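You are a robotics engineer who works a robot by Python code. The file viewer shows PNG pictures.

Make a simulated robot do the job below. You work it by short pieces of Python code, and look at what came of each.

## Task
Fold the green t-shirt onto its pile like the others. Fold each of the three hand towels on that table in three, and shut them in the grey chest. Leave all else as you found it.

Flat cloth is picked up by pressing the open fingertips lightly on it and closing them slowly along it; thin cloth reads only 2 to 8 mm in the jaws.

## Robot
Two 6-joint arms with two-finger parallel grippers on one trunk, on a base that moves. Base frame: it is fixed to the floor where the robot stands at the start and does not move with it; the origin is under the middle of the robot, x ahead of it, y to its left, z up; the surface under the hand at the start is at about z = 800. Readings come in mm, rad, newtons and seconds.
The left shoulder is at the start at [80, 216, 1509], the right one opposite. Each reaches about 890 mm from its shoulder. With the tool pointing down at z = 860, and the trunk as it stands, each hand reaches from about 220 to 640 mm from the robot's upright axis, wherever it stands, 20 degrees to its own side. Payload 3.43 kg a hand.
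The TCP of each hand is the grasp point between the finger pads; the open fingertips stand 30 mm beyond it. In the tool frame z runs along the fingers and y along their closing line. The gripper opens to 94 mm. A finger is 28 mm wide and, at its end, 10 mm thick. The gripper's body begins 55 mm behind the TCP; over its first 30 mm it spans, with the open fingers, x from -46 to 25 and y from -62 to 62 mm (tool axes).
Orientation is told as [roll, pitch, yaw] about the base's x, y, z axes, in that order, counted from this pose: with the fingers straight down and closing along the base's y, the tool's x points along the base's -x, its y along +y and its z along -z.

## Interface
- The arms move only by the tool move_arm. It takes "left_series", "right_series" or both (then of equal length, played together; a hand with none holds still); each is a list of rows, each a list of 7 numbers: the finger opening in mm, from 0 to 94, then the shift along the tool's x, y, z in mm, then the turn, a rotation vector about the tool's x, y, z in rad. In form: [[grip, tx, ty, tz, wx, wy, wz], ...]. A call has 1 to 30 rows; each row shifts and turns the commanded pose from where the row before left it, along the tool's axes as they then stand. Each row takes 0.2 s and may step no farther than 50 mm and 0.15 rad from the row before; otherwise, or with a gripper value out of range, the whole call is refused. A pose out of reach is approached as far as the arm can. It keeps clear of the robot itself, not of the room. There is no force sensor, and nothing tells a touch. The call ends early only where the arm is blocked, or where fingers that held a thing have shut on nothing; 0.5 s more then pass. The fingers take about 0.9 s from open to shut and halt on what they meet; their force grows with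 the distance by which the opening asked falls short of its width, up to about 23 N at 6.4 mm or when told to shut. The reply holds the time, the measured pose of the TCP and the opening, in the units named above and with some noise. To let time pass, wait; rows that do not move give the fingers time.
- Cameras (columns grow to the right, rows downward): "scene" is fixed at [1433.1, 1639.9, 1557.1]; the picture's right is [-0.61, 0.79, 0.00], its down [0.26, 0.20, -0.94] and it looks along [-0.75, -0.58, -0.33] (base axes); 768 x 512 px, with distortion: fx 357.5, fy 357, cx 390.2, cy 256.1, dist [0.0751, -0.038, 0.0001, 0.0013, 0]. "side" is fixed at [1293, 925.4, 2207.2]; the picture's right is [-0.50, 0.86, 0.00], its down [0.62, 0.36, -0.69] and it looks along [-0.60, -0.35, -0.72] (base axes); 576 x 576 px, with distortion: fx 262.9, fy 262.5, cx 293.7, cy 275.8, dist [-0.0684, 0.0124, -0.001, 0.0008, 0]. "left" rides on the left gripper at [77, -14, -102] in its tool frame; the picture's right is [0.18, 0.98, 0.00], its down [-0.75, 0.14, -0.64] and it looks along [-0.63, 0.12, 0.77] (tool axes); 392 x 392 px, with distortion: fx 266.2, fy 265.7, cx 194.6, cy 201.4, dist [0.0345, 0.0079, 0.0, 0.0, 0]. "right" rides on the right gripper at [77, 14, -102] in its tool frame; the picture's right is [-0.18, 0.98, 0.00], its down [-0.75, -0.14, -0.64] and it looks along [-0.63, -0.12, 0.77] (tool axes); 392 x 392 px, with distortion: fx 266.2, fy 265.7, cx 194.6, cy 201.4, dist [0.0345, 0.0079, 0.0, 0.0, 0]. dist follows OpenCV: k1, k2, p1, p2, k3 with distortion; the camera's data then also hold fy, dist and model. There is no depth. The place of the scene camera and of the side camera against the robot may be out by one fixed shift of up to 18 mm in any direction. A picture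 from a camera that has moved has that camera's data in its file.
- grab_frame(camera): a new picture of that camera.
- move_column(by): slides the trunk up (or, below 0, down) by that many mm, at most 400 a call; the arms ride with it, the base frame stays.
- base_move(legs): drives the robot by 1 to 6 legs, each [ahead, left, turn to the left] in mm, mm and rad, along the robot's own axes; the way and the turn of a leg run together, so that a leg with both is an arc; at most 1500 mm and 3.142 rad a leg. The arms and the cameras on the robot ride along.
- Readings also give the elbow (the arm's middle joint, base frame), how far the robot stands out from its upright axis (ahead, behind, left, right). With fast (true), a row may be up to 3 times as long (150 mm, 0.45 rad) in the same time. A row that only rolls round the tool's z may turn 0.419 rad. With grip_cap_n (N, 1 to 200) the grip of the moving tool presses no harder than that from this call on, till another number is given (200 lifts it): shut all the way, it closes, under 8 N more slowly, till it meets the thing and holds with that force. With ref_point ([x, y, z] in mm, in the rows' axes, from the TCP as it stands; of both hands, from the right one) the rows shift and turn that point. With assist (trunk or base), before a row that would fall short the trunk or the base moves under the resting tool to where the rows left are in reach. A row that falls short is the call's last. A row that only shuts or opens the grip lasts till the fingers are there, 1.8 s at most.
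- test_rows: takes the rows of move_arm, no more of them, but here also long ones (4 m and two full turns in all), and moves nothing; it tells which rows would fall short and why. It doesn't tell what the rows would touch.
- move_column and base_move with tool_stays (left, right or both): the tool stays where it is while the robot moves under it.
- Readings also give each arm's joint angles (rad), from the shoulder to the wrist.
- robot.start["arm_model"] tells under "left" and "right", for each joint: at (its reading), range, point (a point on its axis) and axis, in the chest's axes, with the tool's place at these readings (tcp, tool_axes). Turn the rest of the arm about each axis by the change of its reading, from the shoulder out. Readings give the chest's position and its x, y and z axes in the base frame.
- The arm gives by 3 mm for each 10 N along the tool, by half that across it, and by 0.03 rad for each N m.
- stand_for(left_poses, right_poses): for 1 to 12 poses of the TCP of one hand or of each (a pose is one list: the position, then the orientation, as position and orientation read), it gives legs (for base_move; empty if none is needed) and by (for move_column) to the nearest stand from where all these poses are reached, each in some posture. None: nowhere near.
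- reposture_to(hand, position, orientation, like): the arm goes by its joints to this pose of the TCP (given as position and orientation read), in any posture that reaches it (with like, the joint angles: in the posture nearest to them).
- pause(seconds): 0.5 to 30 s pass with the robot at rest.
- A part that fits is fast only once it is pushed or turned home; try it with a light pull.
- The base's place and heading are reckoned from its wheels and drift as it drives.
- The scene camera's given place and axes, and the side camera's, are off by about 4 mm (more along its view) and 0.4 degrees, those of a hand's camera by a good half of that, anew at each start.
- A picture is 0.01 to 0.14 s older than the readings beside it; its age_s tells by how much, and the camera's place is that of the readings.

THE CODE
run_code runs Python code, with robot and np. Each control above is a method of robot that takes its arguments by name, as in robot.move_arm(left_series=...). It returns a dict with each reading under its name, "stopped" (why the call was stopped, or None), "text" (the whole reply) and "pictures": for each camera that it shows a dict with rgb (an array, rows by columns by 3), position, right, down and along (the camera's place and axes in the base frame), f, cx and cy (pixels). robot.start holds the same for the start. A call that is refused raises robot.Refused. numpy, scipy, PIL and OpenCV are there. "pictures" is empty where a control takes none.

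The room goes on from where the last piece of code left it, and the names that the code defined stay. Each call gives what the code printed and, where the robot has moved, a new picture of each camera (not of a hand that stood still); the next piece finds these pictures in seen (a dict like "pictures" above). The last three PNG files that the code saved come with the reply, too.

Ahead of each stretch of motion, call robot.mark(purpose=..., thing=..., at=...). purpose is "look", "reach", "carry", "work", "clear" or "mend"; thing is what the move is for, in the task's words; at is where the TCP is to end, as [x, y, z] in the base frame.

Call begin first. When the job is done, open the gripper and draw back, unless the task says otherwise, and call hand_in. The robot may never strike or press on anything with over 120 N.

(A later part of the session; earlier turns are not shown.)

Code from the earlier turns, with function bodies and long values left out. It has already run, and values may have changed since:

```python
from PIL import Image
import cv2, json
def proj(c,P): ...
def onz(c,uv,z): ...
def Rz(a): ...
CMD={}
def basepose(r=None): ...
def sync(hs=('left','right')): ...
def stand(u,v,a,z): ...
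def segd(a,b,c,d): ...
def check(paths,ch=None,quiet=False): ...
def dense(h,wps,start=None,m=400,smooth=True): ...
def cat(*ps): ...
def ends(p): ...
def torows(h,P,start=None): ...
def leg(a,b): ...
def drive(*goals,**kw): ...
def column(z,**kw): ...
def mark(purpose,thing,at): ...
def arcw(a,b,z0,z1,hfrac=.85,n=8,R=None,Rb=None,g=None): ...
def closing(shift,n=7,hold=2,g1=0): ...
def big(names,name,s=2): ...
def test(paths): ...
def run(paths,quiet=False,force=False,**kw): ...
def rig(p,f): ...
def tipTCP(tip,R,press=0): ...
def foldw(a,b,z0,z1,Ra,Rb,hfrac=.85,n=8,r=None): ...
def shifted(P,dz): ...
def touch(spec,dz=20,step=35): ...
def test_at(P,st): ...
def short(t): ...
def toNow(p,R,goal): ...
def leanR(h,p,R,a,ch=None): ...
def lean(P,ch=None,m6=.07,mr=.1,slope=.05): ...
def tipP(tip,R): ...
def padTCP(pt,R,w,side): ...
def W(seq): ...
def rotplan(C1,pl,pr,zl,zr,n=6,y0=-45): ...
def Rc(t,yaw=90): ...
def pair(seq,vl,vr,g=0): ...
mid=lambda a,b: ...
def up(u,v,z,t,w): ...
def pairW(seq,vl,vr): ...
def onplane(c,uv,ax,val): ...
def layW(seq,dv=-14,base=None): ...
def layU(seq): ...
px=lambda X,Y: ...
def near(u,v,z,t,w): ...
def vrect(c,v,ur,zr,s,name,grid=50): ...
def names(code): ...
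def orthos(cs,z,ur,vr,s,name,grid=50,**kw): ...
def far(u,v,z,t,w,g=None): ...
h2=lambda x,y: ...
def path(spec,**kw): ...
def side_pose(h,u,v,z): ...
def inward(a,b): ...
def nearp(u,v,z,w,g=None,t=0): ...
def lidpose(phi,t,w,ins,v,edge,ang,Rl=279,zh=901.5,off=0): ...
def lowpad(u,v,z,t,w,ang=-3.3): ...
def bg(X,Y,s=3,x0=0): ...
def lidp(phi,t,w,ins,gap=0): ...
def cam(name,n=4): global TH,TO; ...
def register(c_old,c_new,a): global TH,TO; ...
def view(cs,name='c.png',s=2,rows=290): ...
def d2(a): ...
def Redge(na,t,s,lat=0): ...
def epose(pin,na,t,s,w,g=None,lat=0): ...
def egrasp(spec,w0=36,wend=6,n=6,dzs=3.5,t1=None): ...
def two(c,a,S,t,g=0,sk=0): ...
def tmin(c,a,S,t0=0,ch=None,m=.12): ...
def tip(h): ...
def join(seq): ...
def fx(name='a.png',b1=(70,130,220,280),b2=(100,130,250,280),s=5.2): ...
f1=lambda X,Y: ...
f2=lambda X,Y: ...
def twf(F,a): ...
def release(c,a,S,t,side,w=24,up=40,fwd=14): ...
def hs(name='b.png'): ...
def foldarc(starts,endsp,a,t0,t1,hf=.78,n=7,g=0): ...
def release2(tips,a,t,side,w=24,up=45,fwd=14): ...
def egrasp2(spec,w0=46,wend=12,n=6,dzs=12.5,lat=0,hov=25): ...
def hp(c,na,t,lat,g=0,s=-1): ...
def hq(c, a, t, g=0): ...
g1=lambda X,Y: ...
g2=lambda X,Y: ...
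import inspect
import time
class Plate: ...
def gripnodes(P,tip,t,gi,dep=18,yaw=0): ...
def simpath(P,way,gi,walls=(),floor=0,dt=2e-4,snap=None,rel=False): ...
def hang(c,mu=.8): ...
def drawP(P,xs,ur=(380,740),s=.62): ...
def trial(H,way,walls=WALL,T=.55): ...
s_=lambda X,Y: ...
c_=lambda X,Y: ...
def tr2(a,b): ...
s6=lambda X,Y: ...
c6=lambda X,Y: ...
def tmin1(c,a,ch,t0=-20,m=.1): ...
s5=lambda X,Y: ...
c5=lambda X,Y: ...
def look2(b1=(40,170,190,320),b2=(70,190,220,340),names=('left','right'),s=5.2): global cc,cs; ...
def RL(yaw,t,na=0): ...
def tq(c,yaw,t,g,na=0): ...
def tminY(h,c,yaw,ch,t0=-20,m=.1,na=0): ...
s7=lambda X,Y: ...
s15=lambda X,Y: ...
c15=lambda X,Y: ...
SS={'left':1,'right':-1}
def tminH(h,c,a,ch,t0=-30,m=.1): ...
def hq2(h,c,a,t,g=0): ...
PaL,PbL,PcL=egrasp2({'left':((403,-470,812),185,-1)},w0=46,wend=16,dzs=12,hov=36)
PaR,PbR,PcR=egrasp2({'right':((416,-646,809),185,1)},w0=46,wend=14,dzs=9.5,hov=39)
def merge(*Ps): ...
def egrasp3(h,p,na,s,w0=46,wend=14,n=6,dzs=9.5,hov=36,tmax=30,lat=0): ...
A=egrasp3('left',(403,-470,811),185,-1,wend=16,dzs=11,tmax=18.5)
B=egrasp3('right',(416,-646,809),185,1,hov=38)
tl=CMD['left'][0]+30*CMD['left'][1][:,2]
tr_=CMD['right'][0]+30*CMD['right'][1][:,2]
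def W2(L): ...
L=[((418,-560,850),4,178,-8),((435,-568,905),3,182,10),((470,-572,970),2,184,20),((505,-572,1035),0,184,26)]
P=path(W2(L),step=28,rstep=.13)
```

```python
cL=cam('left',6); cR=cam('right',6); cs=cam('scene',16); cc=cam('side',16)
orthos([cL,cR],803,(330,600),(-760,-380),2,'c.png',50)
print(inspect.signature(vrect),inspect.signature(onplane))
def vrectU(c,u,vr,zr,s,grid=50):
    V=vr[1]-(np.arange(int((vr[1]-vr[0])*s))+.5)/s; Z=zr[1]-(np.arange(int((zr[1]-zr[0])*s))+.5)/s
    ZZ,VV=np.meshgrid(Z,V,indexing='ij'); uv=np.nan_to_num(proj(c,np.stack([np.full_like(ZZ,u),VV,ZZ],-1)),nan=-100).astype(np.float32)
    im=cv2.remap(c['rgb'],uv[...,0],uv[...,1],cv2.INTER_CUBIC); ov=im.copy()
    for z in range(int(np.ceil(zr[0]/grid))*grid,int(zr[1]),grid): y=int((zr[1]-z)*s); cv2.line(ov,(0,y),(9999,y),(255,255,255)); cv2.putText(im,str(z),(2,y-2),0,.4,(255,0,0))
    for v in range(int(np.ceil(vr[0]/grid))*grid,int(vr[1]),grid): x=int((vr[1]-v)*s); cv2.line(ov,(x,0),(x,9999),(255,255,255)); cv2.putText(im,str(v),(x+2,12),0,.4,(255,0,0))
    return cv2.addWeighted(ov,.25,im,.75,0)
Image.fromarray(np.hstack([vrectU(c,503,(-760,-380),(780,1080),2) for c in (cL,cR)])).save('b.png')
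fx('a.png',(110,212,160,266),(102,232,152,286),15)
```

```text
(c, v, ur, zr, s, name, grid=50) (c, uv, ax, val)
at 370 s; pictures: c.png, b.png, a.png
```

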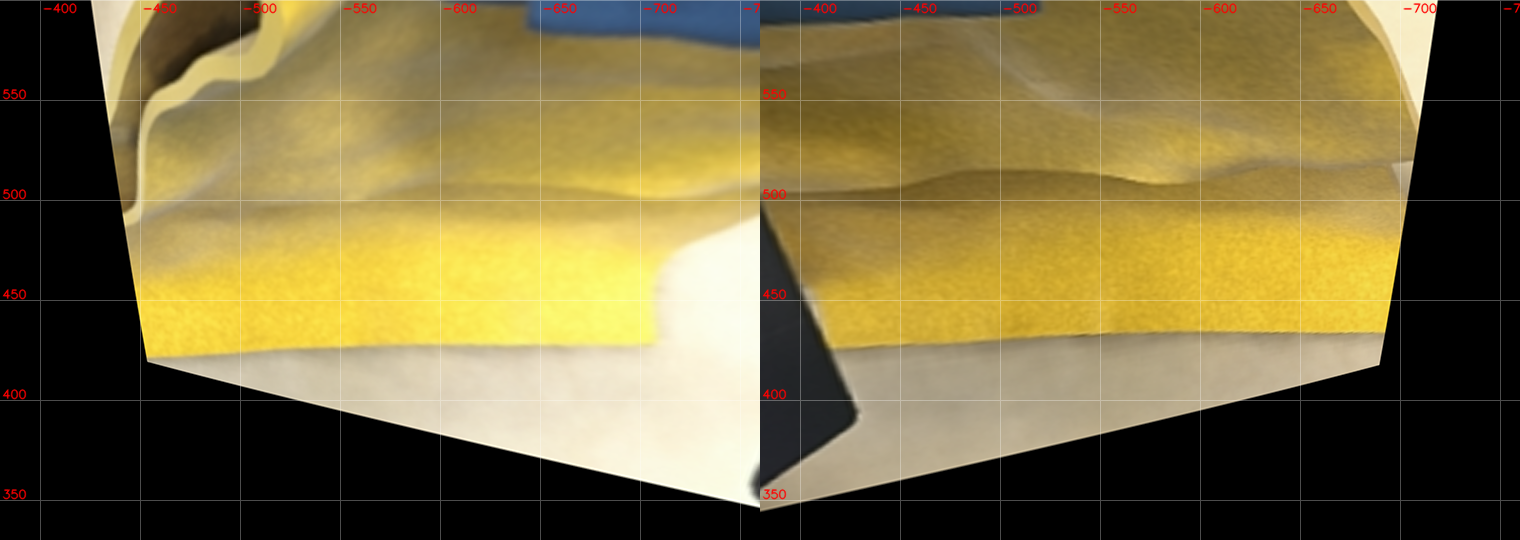

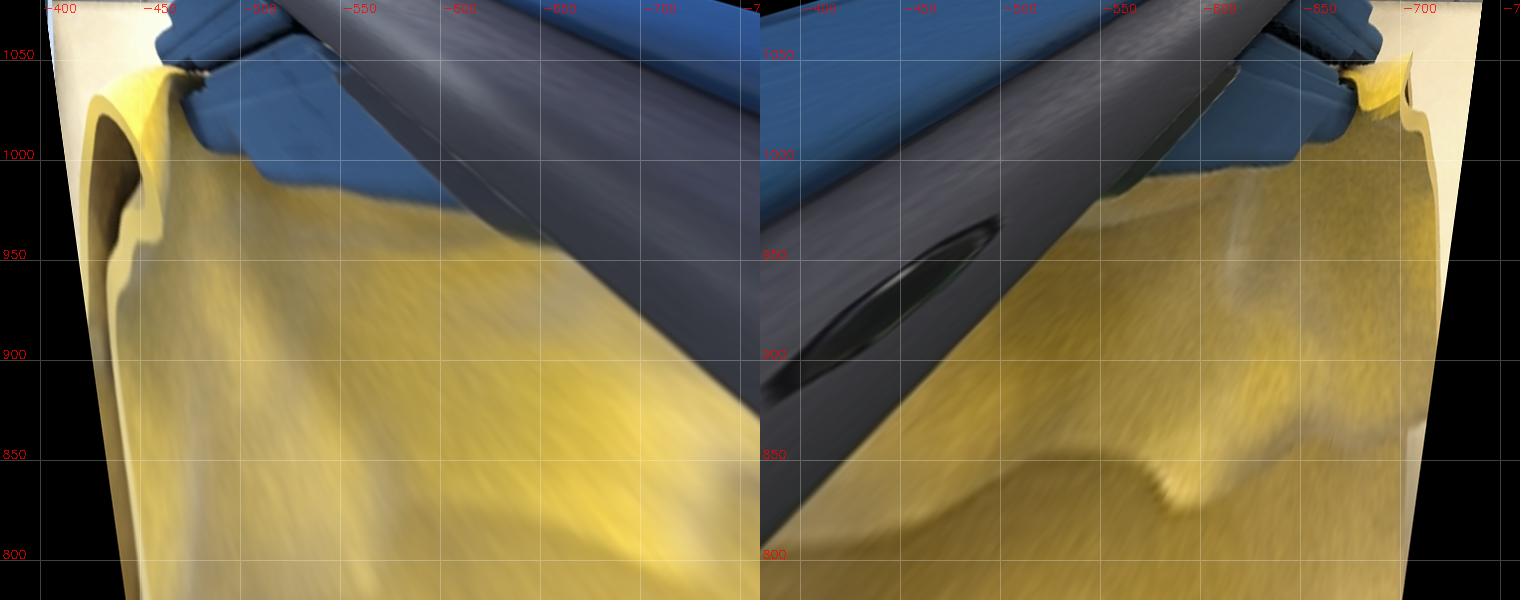

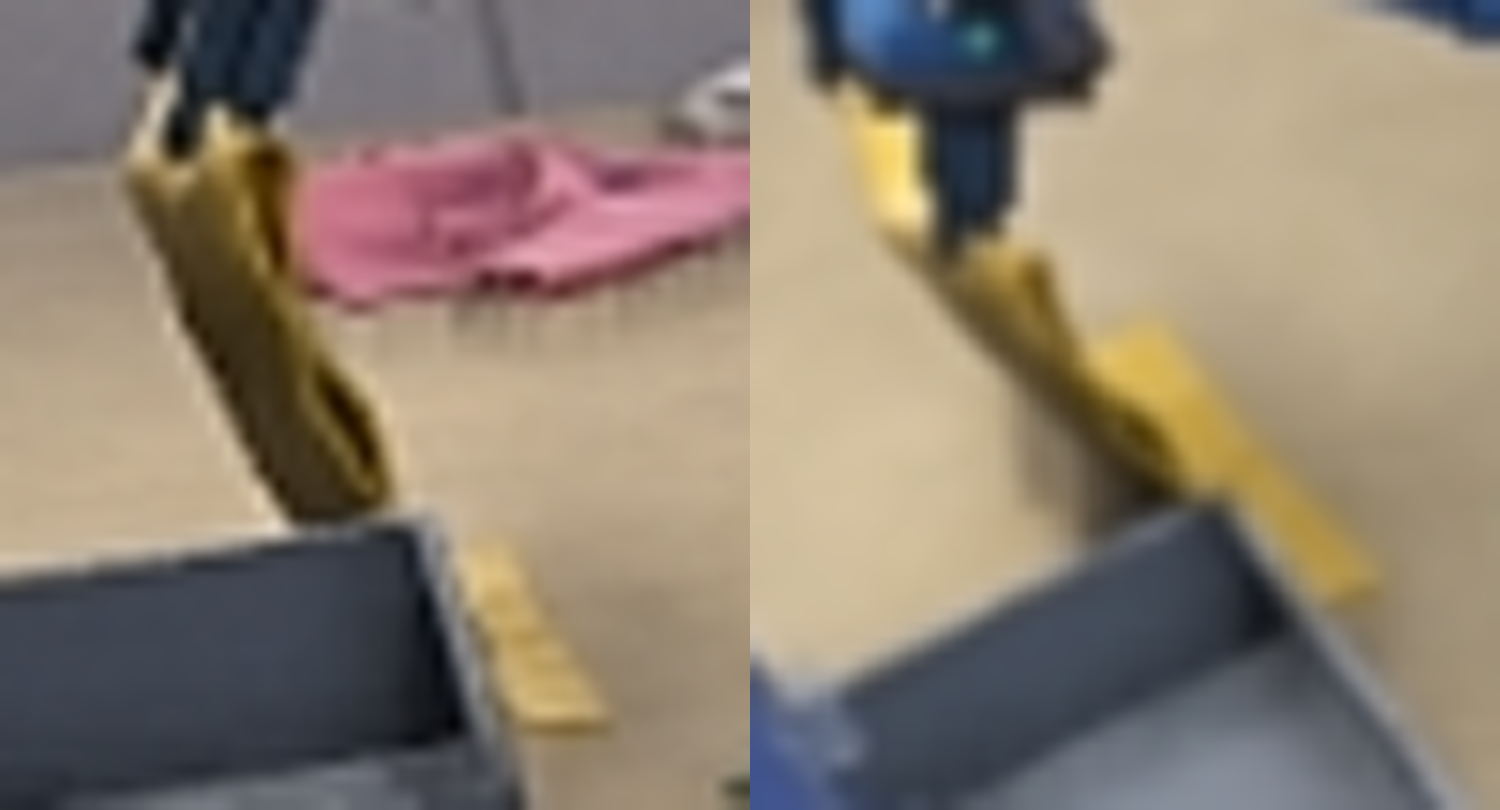

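```python
class Strip:
    def __init__(s,Ll=298,Lf=141,c=18,mu=.8,muf=.4,h=6.5,th=4.3):
        s.n1=int(round(Ll/h))+2; s.n2=int(round(Lf/h))+2; s.h1=Ll/(s.n1-2); s.h2=Lf/(s.n2-2); s.th=th; s.mu=mu; s.muf=muf
        n=s.n=s.n1+s.n2; s.a=np.r_[np.arange(s.n1-1),s.n1+np.arange(s.n2-1)]; s.l0=np.r_[np.full(s.n1-1,s.h1),np.full(s.n2-1,s.h2)]
        D=np.zeros((len(s.a),n)); D[np.arange(len(s.a)),s.a]=-1; D[np.arange(len(s.a)),s.a+1]=1; s.D=D
        Q=np.zeros((n,n))
        for o,m in ((0,s.n1),(s.n1,s.n2)):
            d=np.diff(np.eye(m),2,axis=0); Q[o:o+m,o:o+m]=d.T@d*9810*c**3/h**4
        s.Q=Q; s.v=np.zeros((n,2)); s.k=1.2e7; s.gi=np.array([0,1,s.n1,s.n1+1])
        I,J=np.meshgrid(np.arange(n),s.a,indexing='ij'); same=(I<s.n1)==(J<s.n1); s.ok=~(same&(abs(I-J-.5)<2))
    def g(s,q):
        t=np.radians(q[2]); z=np.array([np.sin(t),-np.cos(t)]); y=np.array([np.cos(t),np.sin(t)]); p=np.array(q[:2],float); w=s.th/2+.1
        return np.array([p+w*y-s.h1*z,p+w*y,p-w*y-s.h2*z,p-w*y])
    def init(s,q):
        g=s.g(q); s.x=np.r_[g[:1],g[1]+np.outer(np.arange(s.n1-1)*s.h1,[0,-1]),g[2:3],g[3]+np.outer(np.arange(s.n2-1)*s.h2,[0,-1])]
    def pairs(s):
        m=(s.x[s.a]+s.x[s.a+1])/2; d=((s.x[:,None]-m[None])**2).sum(2); s.I,k=np.nonzero((d<9**2)&s.ok); s.J=s.a[k]
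    def step(s,dt,gp,floor,walls):
        x=s.x; d=s.D@x; l=np.sqrt((d*d).sum(1)); u=d/l[:,None]; dv=((s.D@s.v)*u).sum(1)
        a=-s.D.T@((s.k*(l-s.l0+5e-5*dv))[:,None]*u)-s.Q@(x+s.v*1e-3); a[:,1]-=9810
        I,J=s.I,s.J
        if len(I):
            e=x[J+1]-x[J]; f=np.clip(((x[I]-x[J])*e).sum(1)/(e*e).sum(1),0,1); r=x[I]-x[J]-f[:,None]*e; dd=np.sqrt((r*r).sum(1))+1e-9; k=dd<s.th
            if k.any():
                I,J,f,r,dd=I[k],J[k],f[k],r[k],dd[k]; nn=r/dd[:,None]; vr=s.v[I]-(1-f)[:,None]*s.v[J]-f[:,None]*s.v[J+1]; vn=(vr*nn).sum(1)
                N=np.maximum(3e5*(s.th-dd)-200*vn,0); vt=vr-vn[:,None]*nn; sp_=np.sqrt((vt*vt).sum(1))+1e-9
                F=nn*N[:,None]-vt*(np.minimum(s.mu*N,sp_*.15/dt)/sp_)[:,None]
                np.add.at(a,I,F); np.add.at(a,J,-(1-f)[:,None]*F); np.add.at(a,J+1,-f[:,None]*F)
        v=(s.v+a*dt)*(1-5*dt); y=x+v*dt; k=y[:,1]<floor+s.th/2
        if k.any():
            vn=(floor+s.th/2-y[k,1])/dt; v[k,1]+=vn; v[k,0]-=np.sign(v[k,0])*np.minimum(abs(v[k,0]),s.muf*vn); y=x+v*dt
        if walls:
            yy=np.where(y[:,1]<95,np.clip(y[:,0],*walls),y[:,0]); v[:,0]+=(yy-y[:,0])/dt; y[:,0]=yy
        if gp is not None: v[s.gi]=(gp-x[s.gi])/dt; y[s.gi]=gp
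        s.x,s.v=y,v
    def go(s,way,speed=110,dt=1.5e-4,walls=(469,715),floor=0,settle=.15):
        out=[]
        for a,b in zip(way[:-1],way[1:]):
            a=np.array(a,float); b=np.array(b,float); n=int(max(np.linalg.norm((b-a)[:2])/speed,.25)/dt)
            g0,g1=s.g(a),s.g(b)
            for k in range(n):
                if k%40==0: s.pairs()
                s.step(dt,g0+(g1-g0)*(k+1)/n,floor,walls)
            out.append(s.x.copy())
        for k in range(int(.5/dt)):
            if k%40==0: s.pairs()
            s.step(dt,None,floor,walls)
        out.append(s.x.copy()); return out
def drawS(s,xs,sc=.75,zt=330):
    ims=[]
    for x in xs:
        im=np.full((int(zt*sc),int(270*sc),3),255,np.uint8); f=lambda p:(np.c_[(p[:,0]-455)*sc,(zt-8-p[:,1])*sc]*8).astype(np.int32)
        cv2.polylines(im,[f(np.array([[467,95],[467,0],[717,0],[717,95.]]))],False,(0,0,0),1,shift=3)
        cv2.polylines(im,[f(x[:s.n1])],False,(200,140,0),2,cv2.LINE_AA,3); cv2.polylines(im,[f(x[s.n1:])],False,(255,0,0),2,cv2.LINE_AA,3); ims.append(im)
    return np.hstack(ims)
def trial2(way,name='',**kw):
    s=Strip(**kw); s.init(way[0]); xs=s.go(way); x=xs[-1]
    print(name,kw,'edge %.0f apex %.0f crest %.0f flapend %.0f (%.0f) zmax %.0f'%(x[s.n1-1,0],x[:s.n1,0].max(),x[0,0],x[-1,0],x[s.n1:,0].max(),x[:,1].max())); return drawS(s,xs)
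t0=time.time()
way=[(510,305,40),(515,296,38),(560,250,34),(640,165,34),(640,145,34),(600,108,28),(555,65,20),(520,35,12)]
rows=[trial2(way,c=c,mu=mu) for c,mu in ((15,.8),(20,.8),(25,.8))]
Image.fromarray(np.vstack(rows)).save('a.png'); print(time.time()-t0)
```

```text
{'c': 15, 'mu': 0.8} edge 516 apex 661 crest 508 flapend 649 (649) zmax 15
 {'c': 20, 'mu': 0.8} edge 515 apex 659 crest 508 flapend 649 (649) zmax 20
 {'c': 25, 'mu': 0.8} edge 515 apex 656 crest 507 flapend 648 (648) zmax 24
10.296968936920166
at 370 s; pictures: a.png
```

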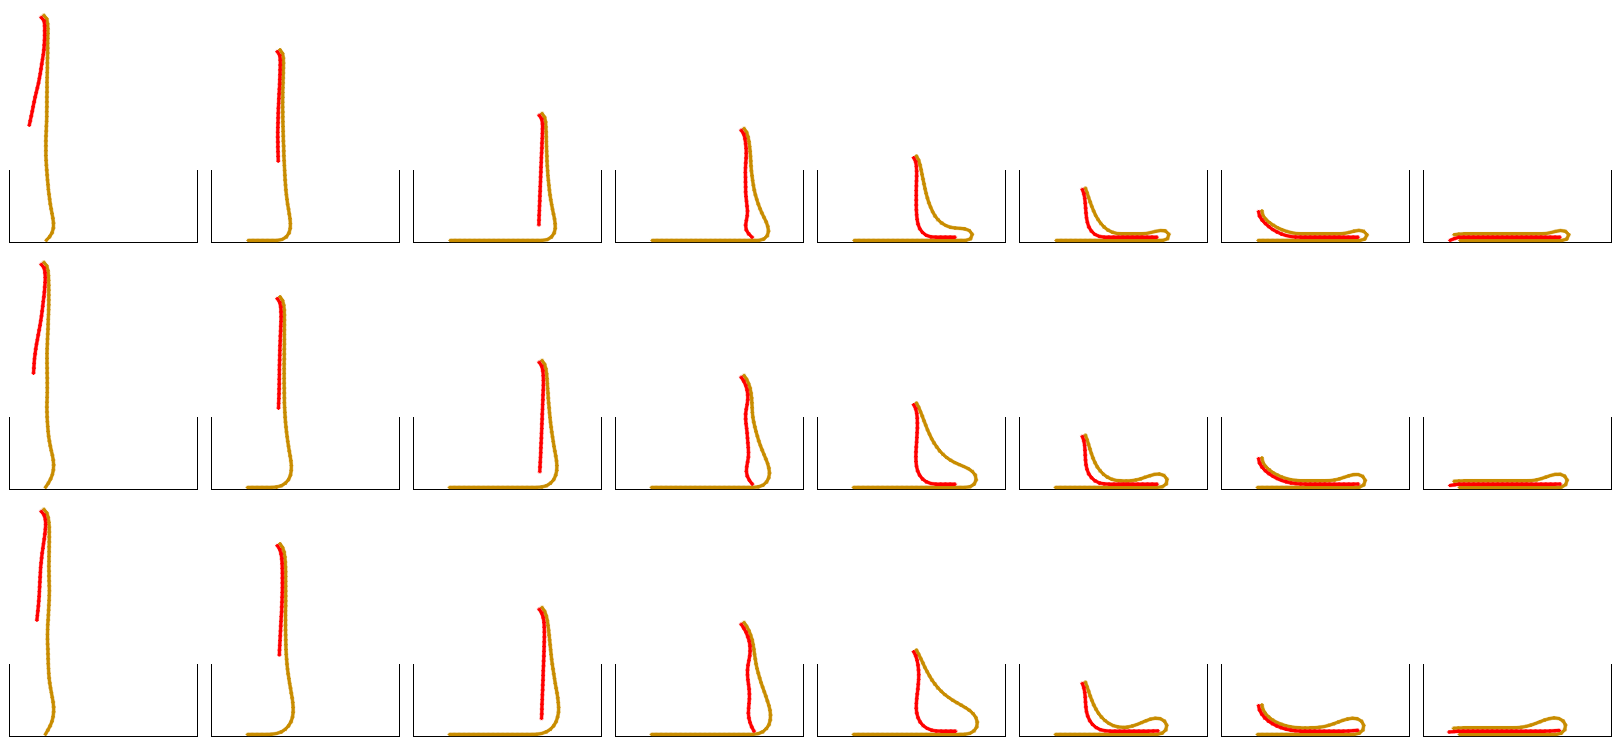

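```python
ST2=(-168,-430,10); ch2=stand(*ST2,1320); S_=184
for c in ((520,-220,1212),(545,-220,1212),(510,-220,1120),(505,-220,1105),(555,-220,1055),(640,-220,972),(625,-220,945),(590,-220,910),(550,-220,870),(515,-220,842)):
    print(c,tmin(c,0,S_,t0=-10,ch=ch2,m=.1))
b=basepose(); rel=Rz(np.radians(-10)+b[2])@(np.array([535,-220,0.])-np.r_[ST2[:2],0]); cA=np.r_[b[0]+rel[0],b[1]+rel[1],1212]; print(cA)
L=[((515,-572,1110),0,S_,None),((540,-560,1195),-1,S_,None),((558,-480,1214),-5,S_,None),(cA,-10,S_,None)]
L=[(c,a,S,tmin(c,a,S,m=.12)) for c,a,S,_ in L]; print([l[3] for l in L])
```

```text
(520, -220, 1212) 44.0
(545, -220, 1212) 38.0
(510, -220, 1120) 34.0
(505, -220, 1105) 32.0
(555, -220, 1055) 4.0
(640, -220, 972) 30.0
(625, -220, 945) 28.0
(590, -220, 910) 20.0
(550, -220, 870) 14.0
(515, -220, 842) 6.0
[ 570.22 -357.66 1212.  ]
[np.float64(40.0), np.float64(48.0), np.float64(48.0), np.float64(42.0)]
at 370 s; pictures: none, as the robot has not moved
```

```python
L=[(c,a,S,t+1) for c,a,S,t in L]
P=path(W2(L),step=34,rstep=.12); check(P); run(P)
drive(ST2); sync()
look2((60,160,200,300),(75,195,215,335),s=5.5)
```

```text
left 12 rows {'q6': (0.15, 11)} elbow z 1075
right 12 rows {'q6': (0.09, 0)} elbow z 1040
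arm gap 184 at 11
t 373.4 stopped None base [-158.77 -440.78] -0.1 chest z 1319.7
  left [ 565.78 -262.67 1233.9 ] rpy [  43.2     0.23 -100.27] w 5.9 err [-0.27  0.84 -0.04] q [-0.03, 0.92, 0.0, 1.68, 0.1, -1.85, -1.66]
  right [ 533.14 -442.61 1233.  ] rpy [-43.09   0.17  79.98] w 6.9 err [-0.96  2.1  -0.94] q [-0.47, 0.96, 0.0, 1.58, -0.44, -1.86, -1.21]
t 375.0 stopped None base [-170.13 -426.25] 10.3 chest z 1319.7
  left [ 513.05 -125.08 1233.7 ] rpy [ 43.2    0.11 -90.19] w 5.9 err [0. 0. 0.] q [-0.03, 0.92, 0.0, 1.68, 0.1, -1.85, -1.66]
  right [ 512.35 -307.74 1233.3 ] rpy [-43.2    0.29  90.12] w 6.9 err [0. 0. 0.] q [-0.47, 0.96, 0.0, 1.58, -0.44, -1.86, -1.21]
at 376 s; pictures: scene, right, left, side, a.png, b.png
```

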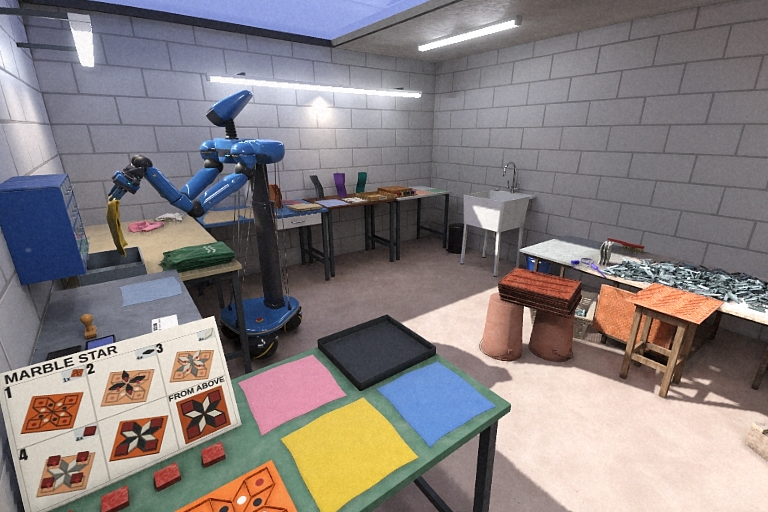

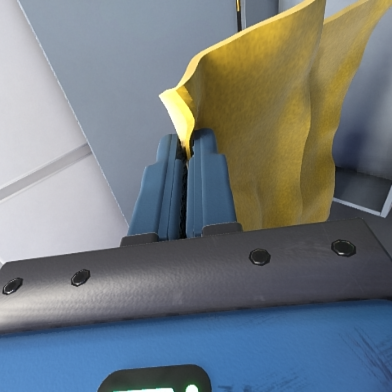

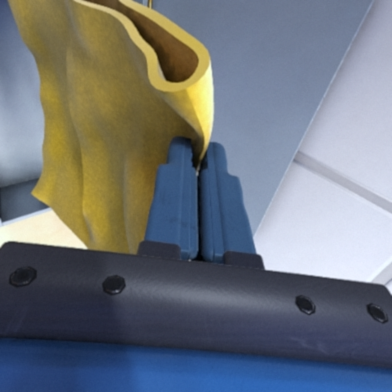

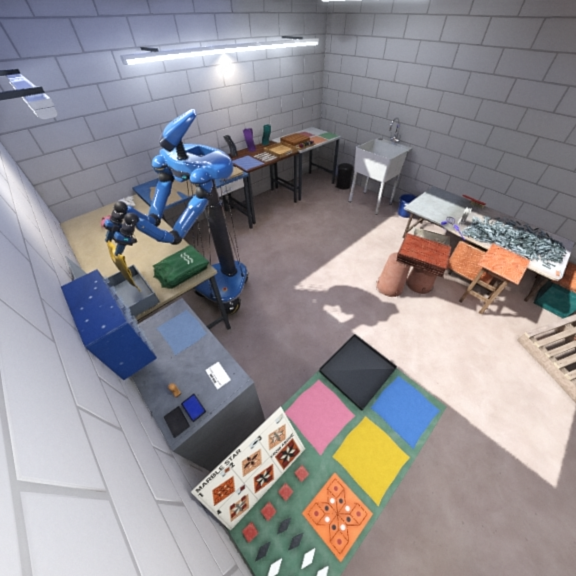

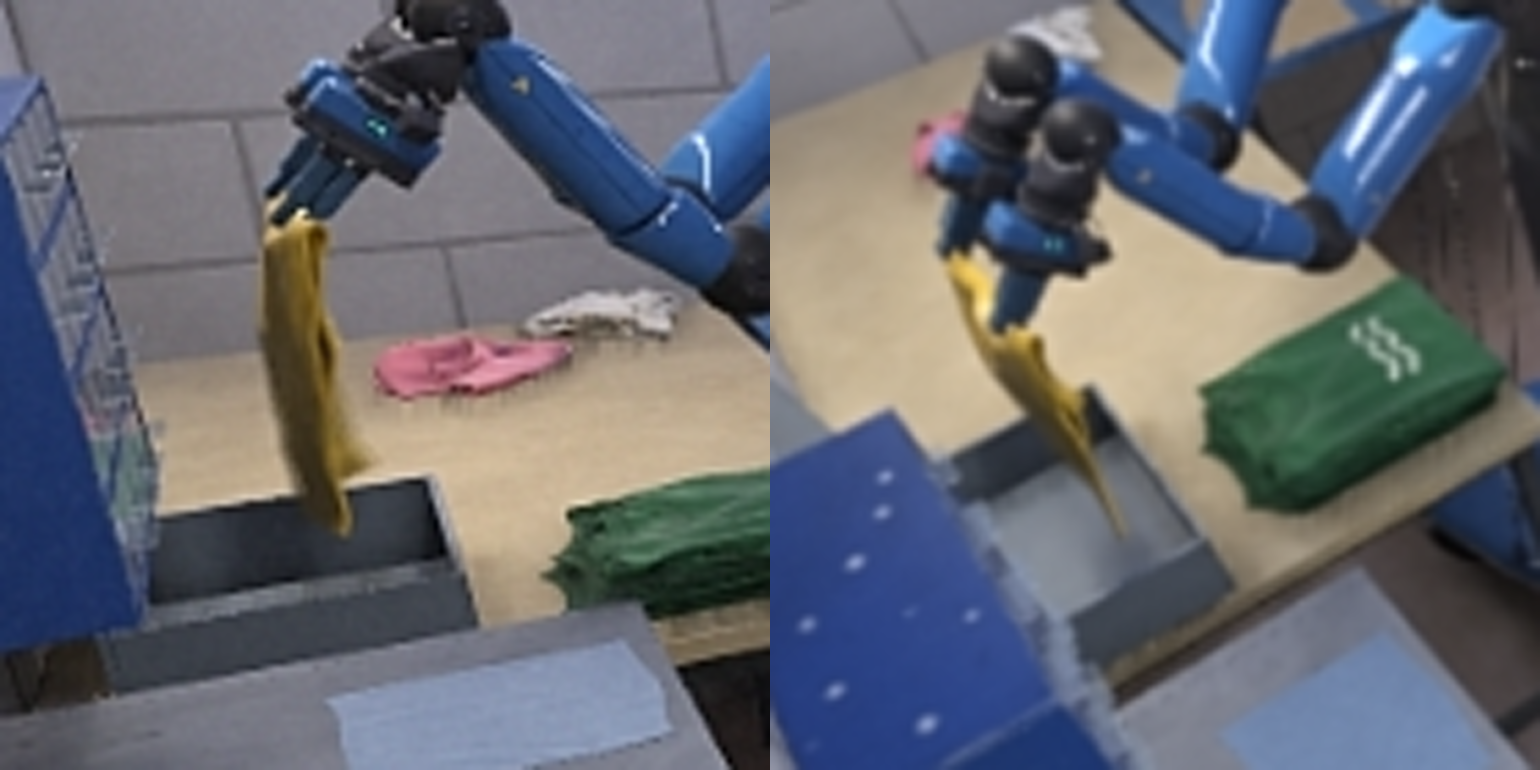

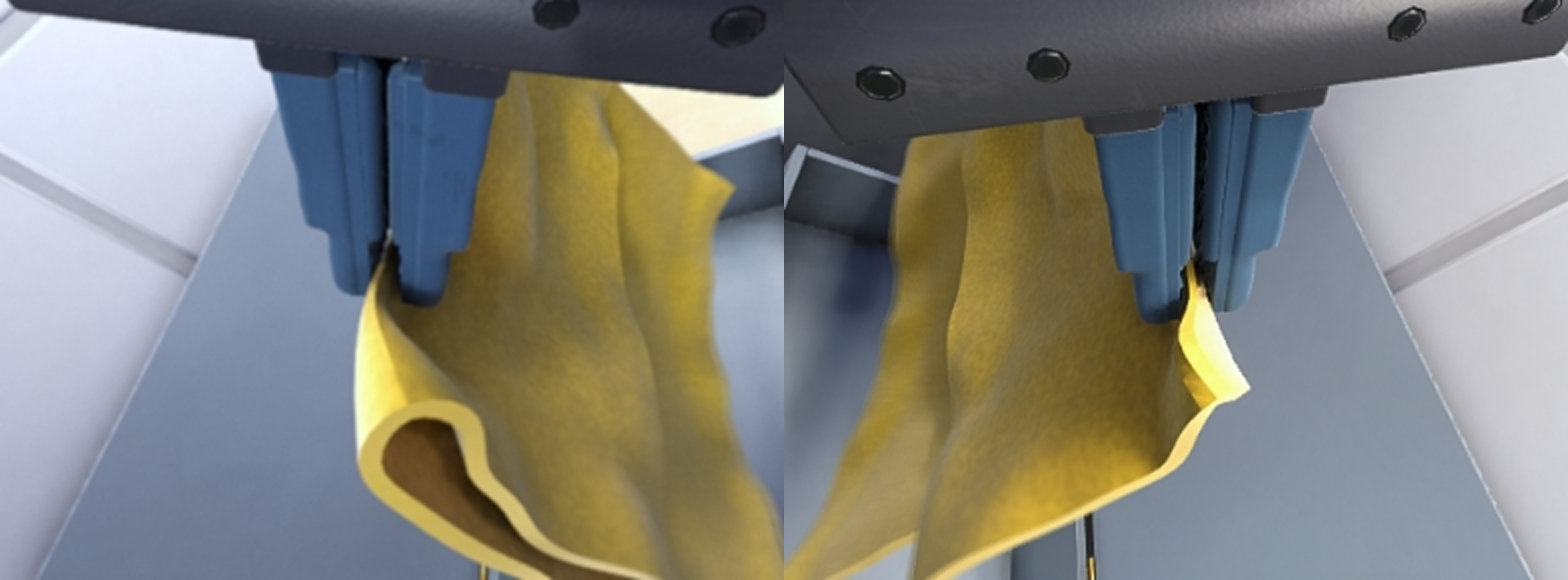

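```python
cL=cam('left',6); cR=cam('right',6); view([cL,cR],'b.png',2)
orthos([cL,cR],900,(420,780),(-480,40),1.5,'c.png',50)
print('left front rim corner',onz(cR,bg(798,147,2,784),900),'left rim',onz(cR,bg(895,178,2,784),900),'right rim',onz(cL,bg(775,131,2),900),onz(cL,bg(700,159,2),900))
for u in (525,535,545):
    print(u,'flap R corner',onplane(cL,bg(585,95,2),0,u),'bottom R corner',onplane(cL,bg(735,188,2),0,u))
Image.fromarray(np.hstack([vrectU(c,533,(-420,-20),(850,1250),1.9) for c in (cL,cR)])).save('a.png')
```

```text
left front rim corner [[472.89 -43.7  900.  ]] left rim [[545.46 -44.44 900.  ]] right rim [[ 466.74 -409.41  900.  ]] [[ 522.67 -405.99  900.  ]]
525 flap R corner [[ 525.   -296.8  1104.44]] bottom R corner [[ 525.   -459.3   780.67]]
535 flap R corner [[ 535.   -323.78 1083.16]] bottom R corner [[ 535.   -504.08  723.93]]
545 flap R corner [[ 545.   -350.76 1061.88]] bottom R corner [[ 545.   -548.86  667.19]]
at 379 s; pictures: b.png, c.png, a.png
```

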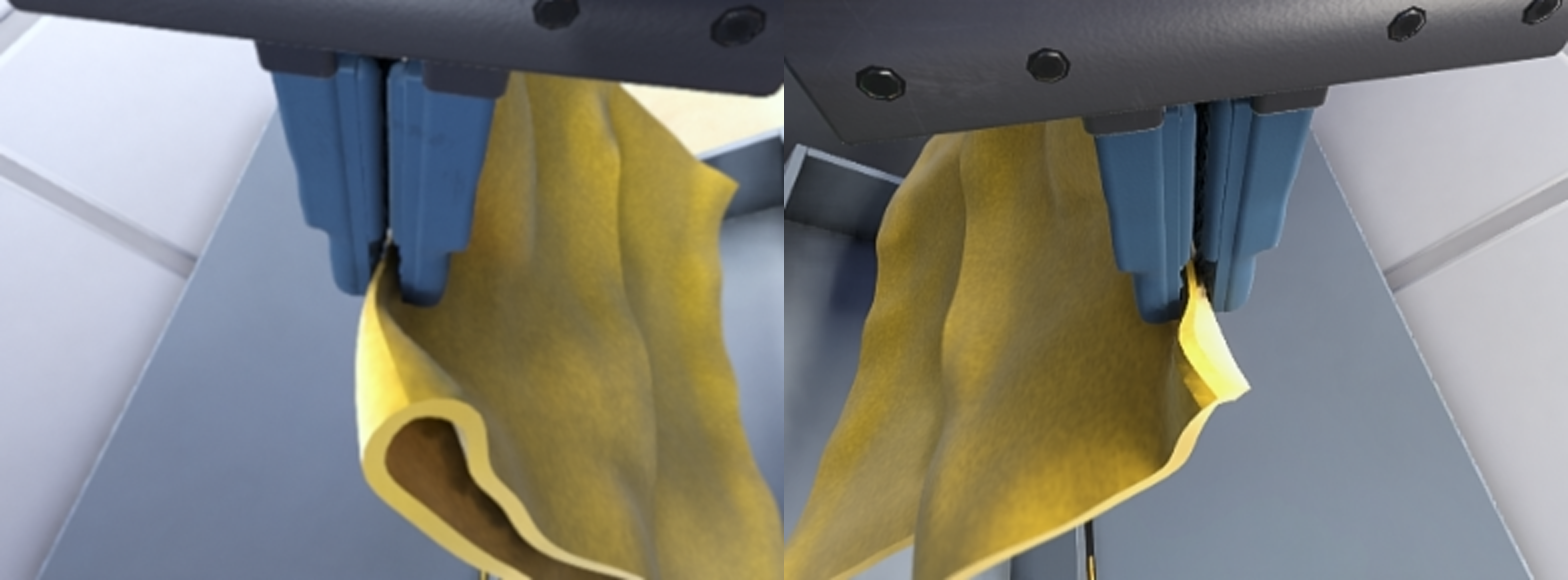

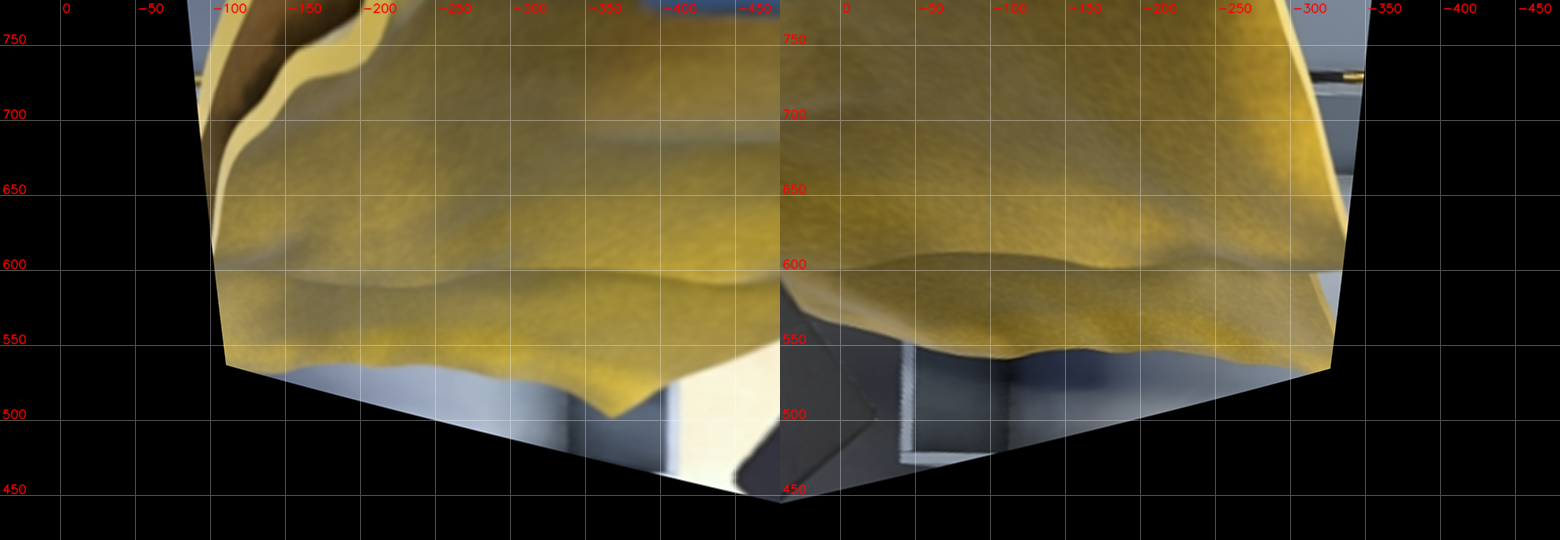

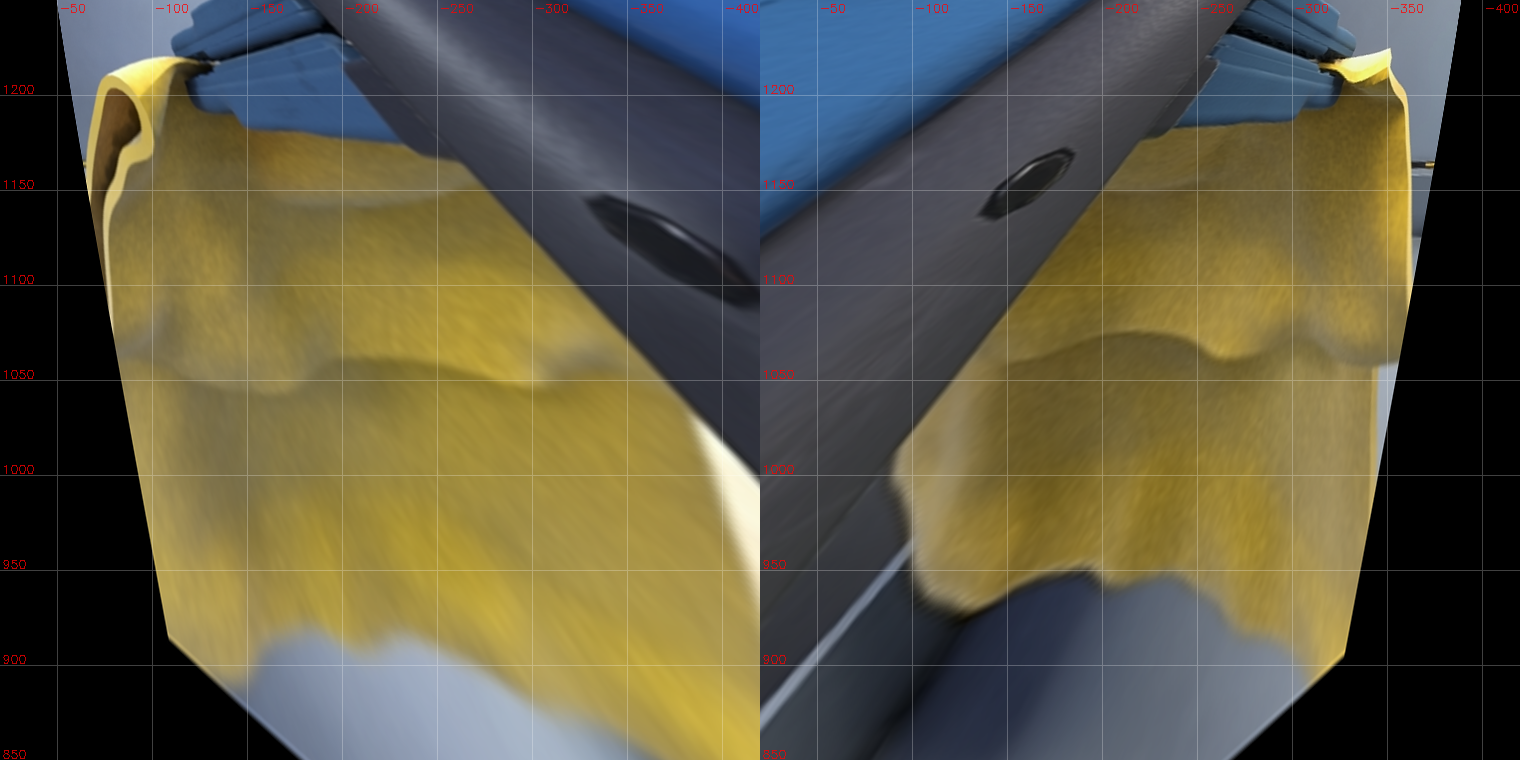

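```python
way=[(512,305,36),(520,290,35),(570,240,30),(632,182,30),(640,166,31),(626,146,29),(592,110,22),(552,68,15),(515,36,8)]
rows=[trial2(way,c=c,mu=mu,Ll=294,Lf=lf) for c,mu,lf in ((20,.8,140),(20,.8,148),(20,1.3,158),(15,1.3,148))]
Image.fromarray(np.vstack(rows)).save('a.png')
```

```text
{'c': 20, 'mu': 0.8, 'Ll': 294, 'Lf': 140} edge 513 apex 652 crest 501 flapend 639 (639) zmax 20
 {'c': 20, 'mu': 0.8, 'Ll': 294, 'Lf': 148} edge 514 apex 654 crest 502 flapend 648 (648) zmax 19
 {'c': 20, 'mu': 1.3, 'Ll': 294, 'Lf': 158} edge 515 apex 650 crest 500 flapend 644 (644) zmax 25
 {'c': 15, 'mu': 1.3, 'Ll': 294, 'Lf': 148} edge 514 apex 652 crest 502 flapend 636 (638) zmax 22
at 379 s; pictures: a.png
```

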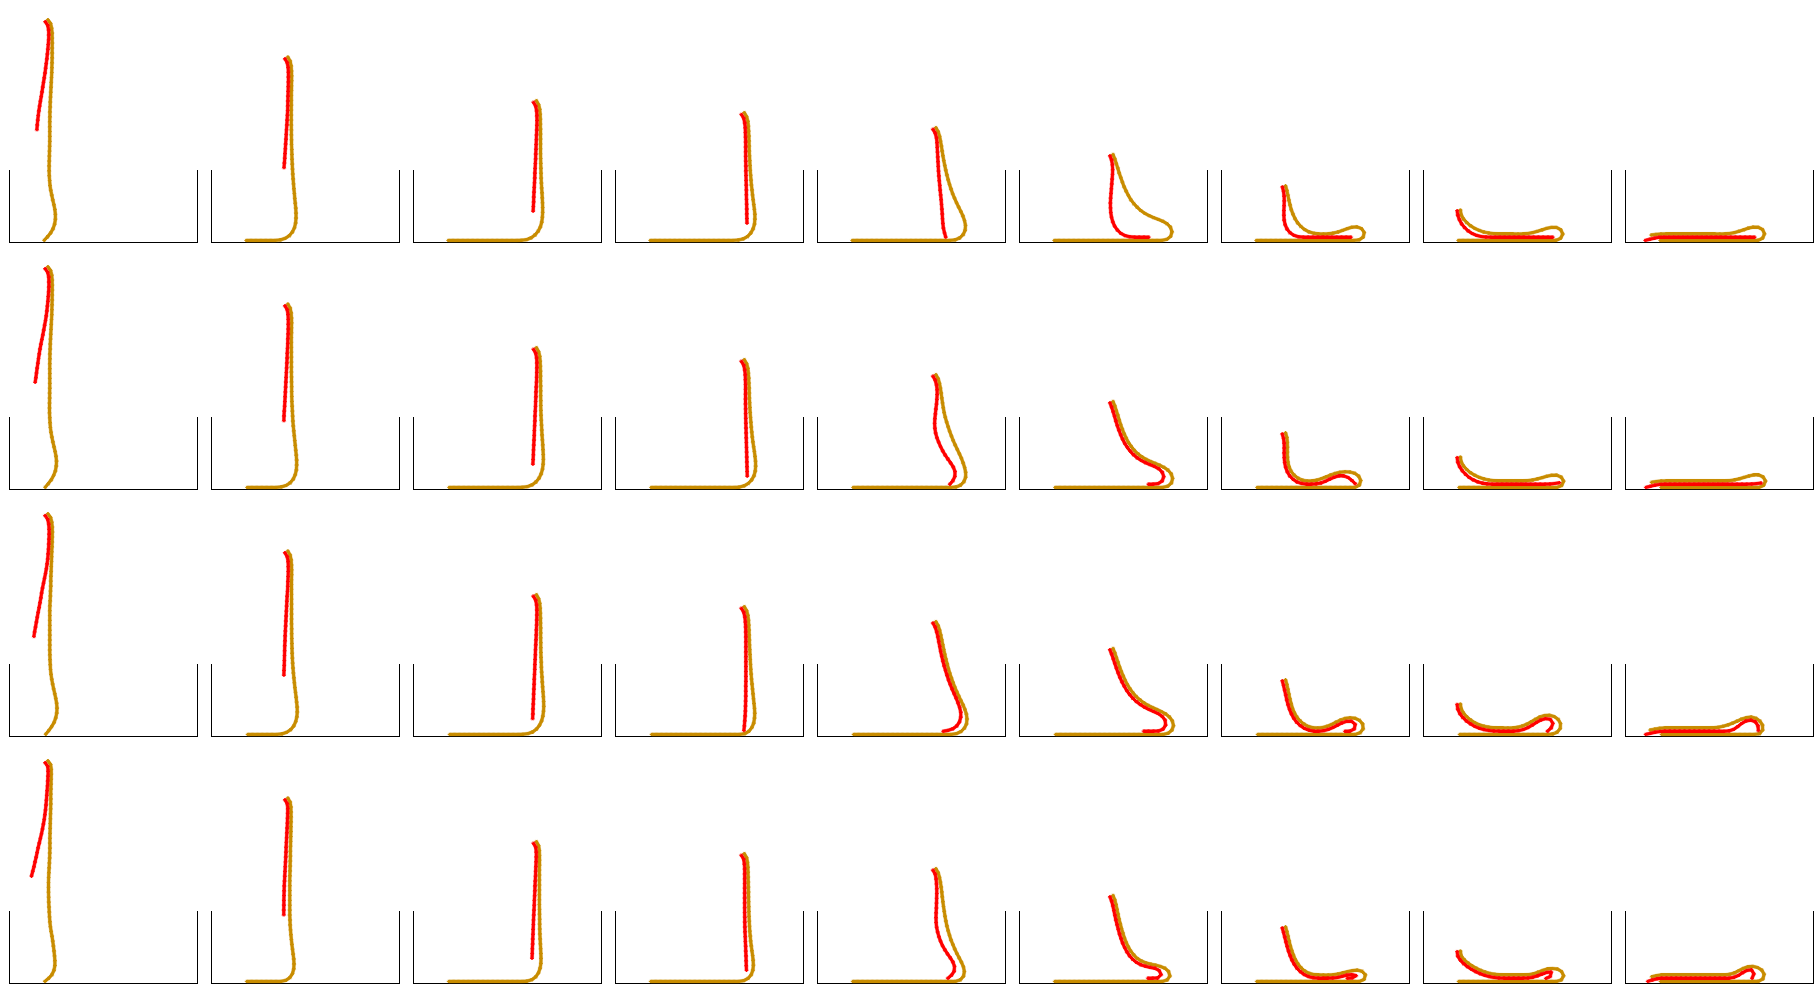

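```python
VC=-228; FZ=805
def CW(L,fz=None,vc=None,S=None): return W2([((u,VC if vc is None else vc,(FZ if fz is None else fz)+h),0,S or S_,t) for u,h,t in L])
mark('work','yellow hand towel',(515,-228,870))
P=path(CW([(520,352,40),(513,306,35),(522,288,34),(570,240,31),(630,184,31),(640,171,32)]),step=22,rstep=.1); check(P); run(P)
look2((55,200,165,310),(85,220,195,330),s=7)
```

```text
left 15 rows {'reach': (0.21, 14), 'q6': (0.15, 0)} elbow z 1082
right 15 rows {'reach': (0.24, 14), 'q6': (0.14, 1)} elbow z 1092
arm gap 182 at 0
t 382.1 stopped None base [-170.07 -426.44] 10.2 chest z 1319.7
  left [ 625.06 -137.94 1001.1 ] rpy [ 31.8    0.   -90.02] w 5.9 err [ 0.96 -1.94 -0.34] q [-0.08, 1.02, 0.0, 0.72, 0.06, -1.18, -1.68]
  right [ 624.69 -322.28 1001.3 ] rpy [-31.8   -0.11  89.78] w 6.9 err [ 0.59 -2.28 -0.14] q [-0.32, 1.0, 0.0, 0.75, -0.26, -1.26, -1.06]
at 383 s; pictures: scene, right, left, side, a.png, b.png
```

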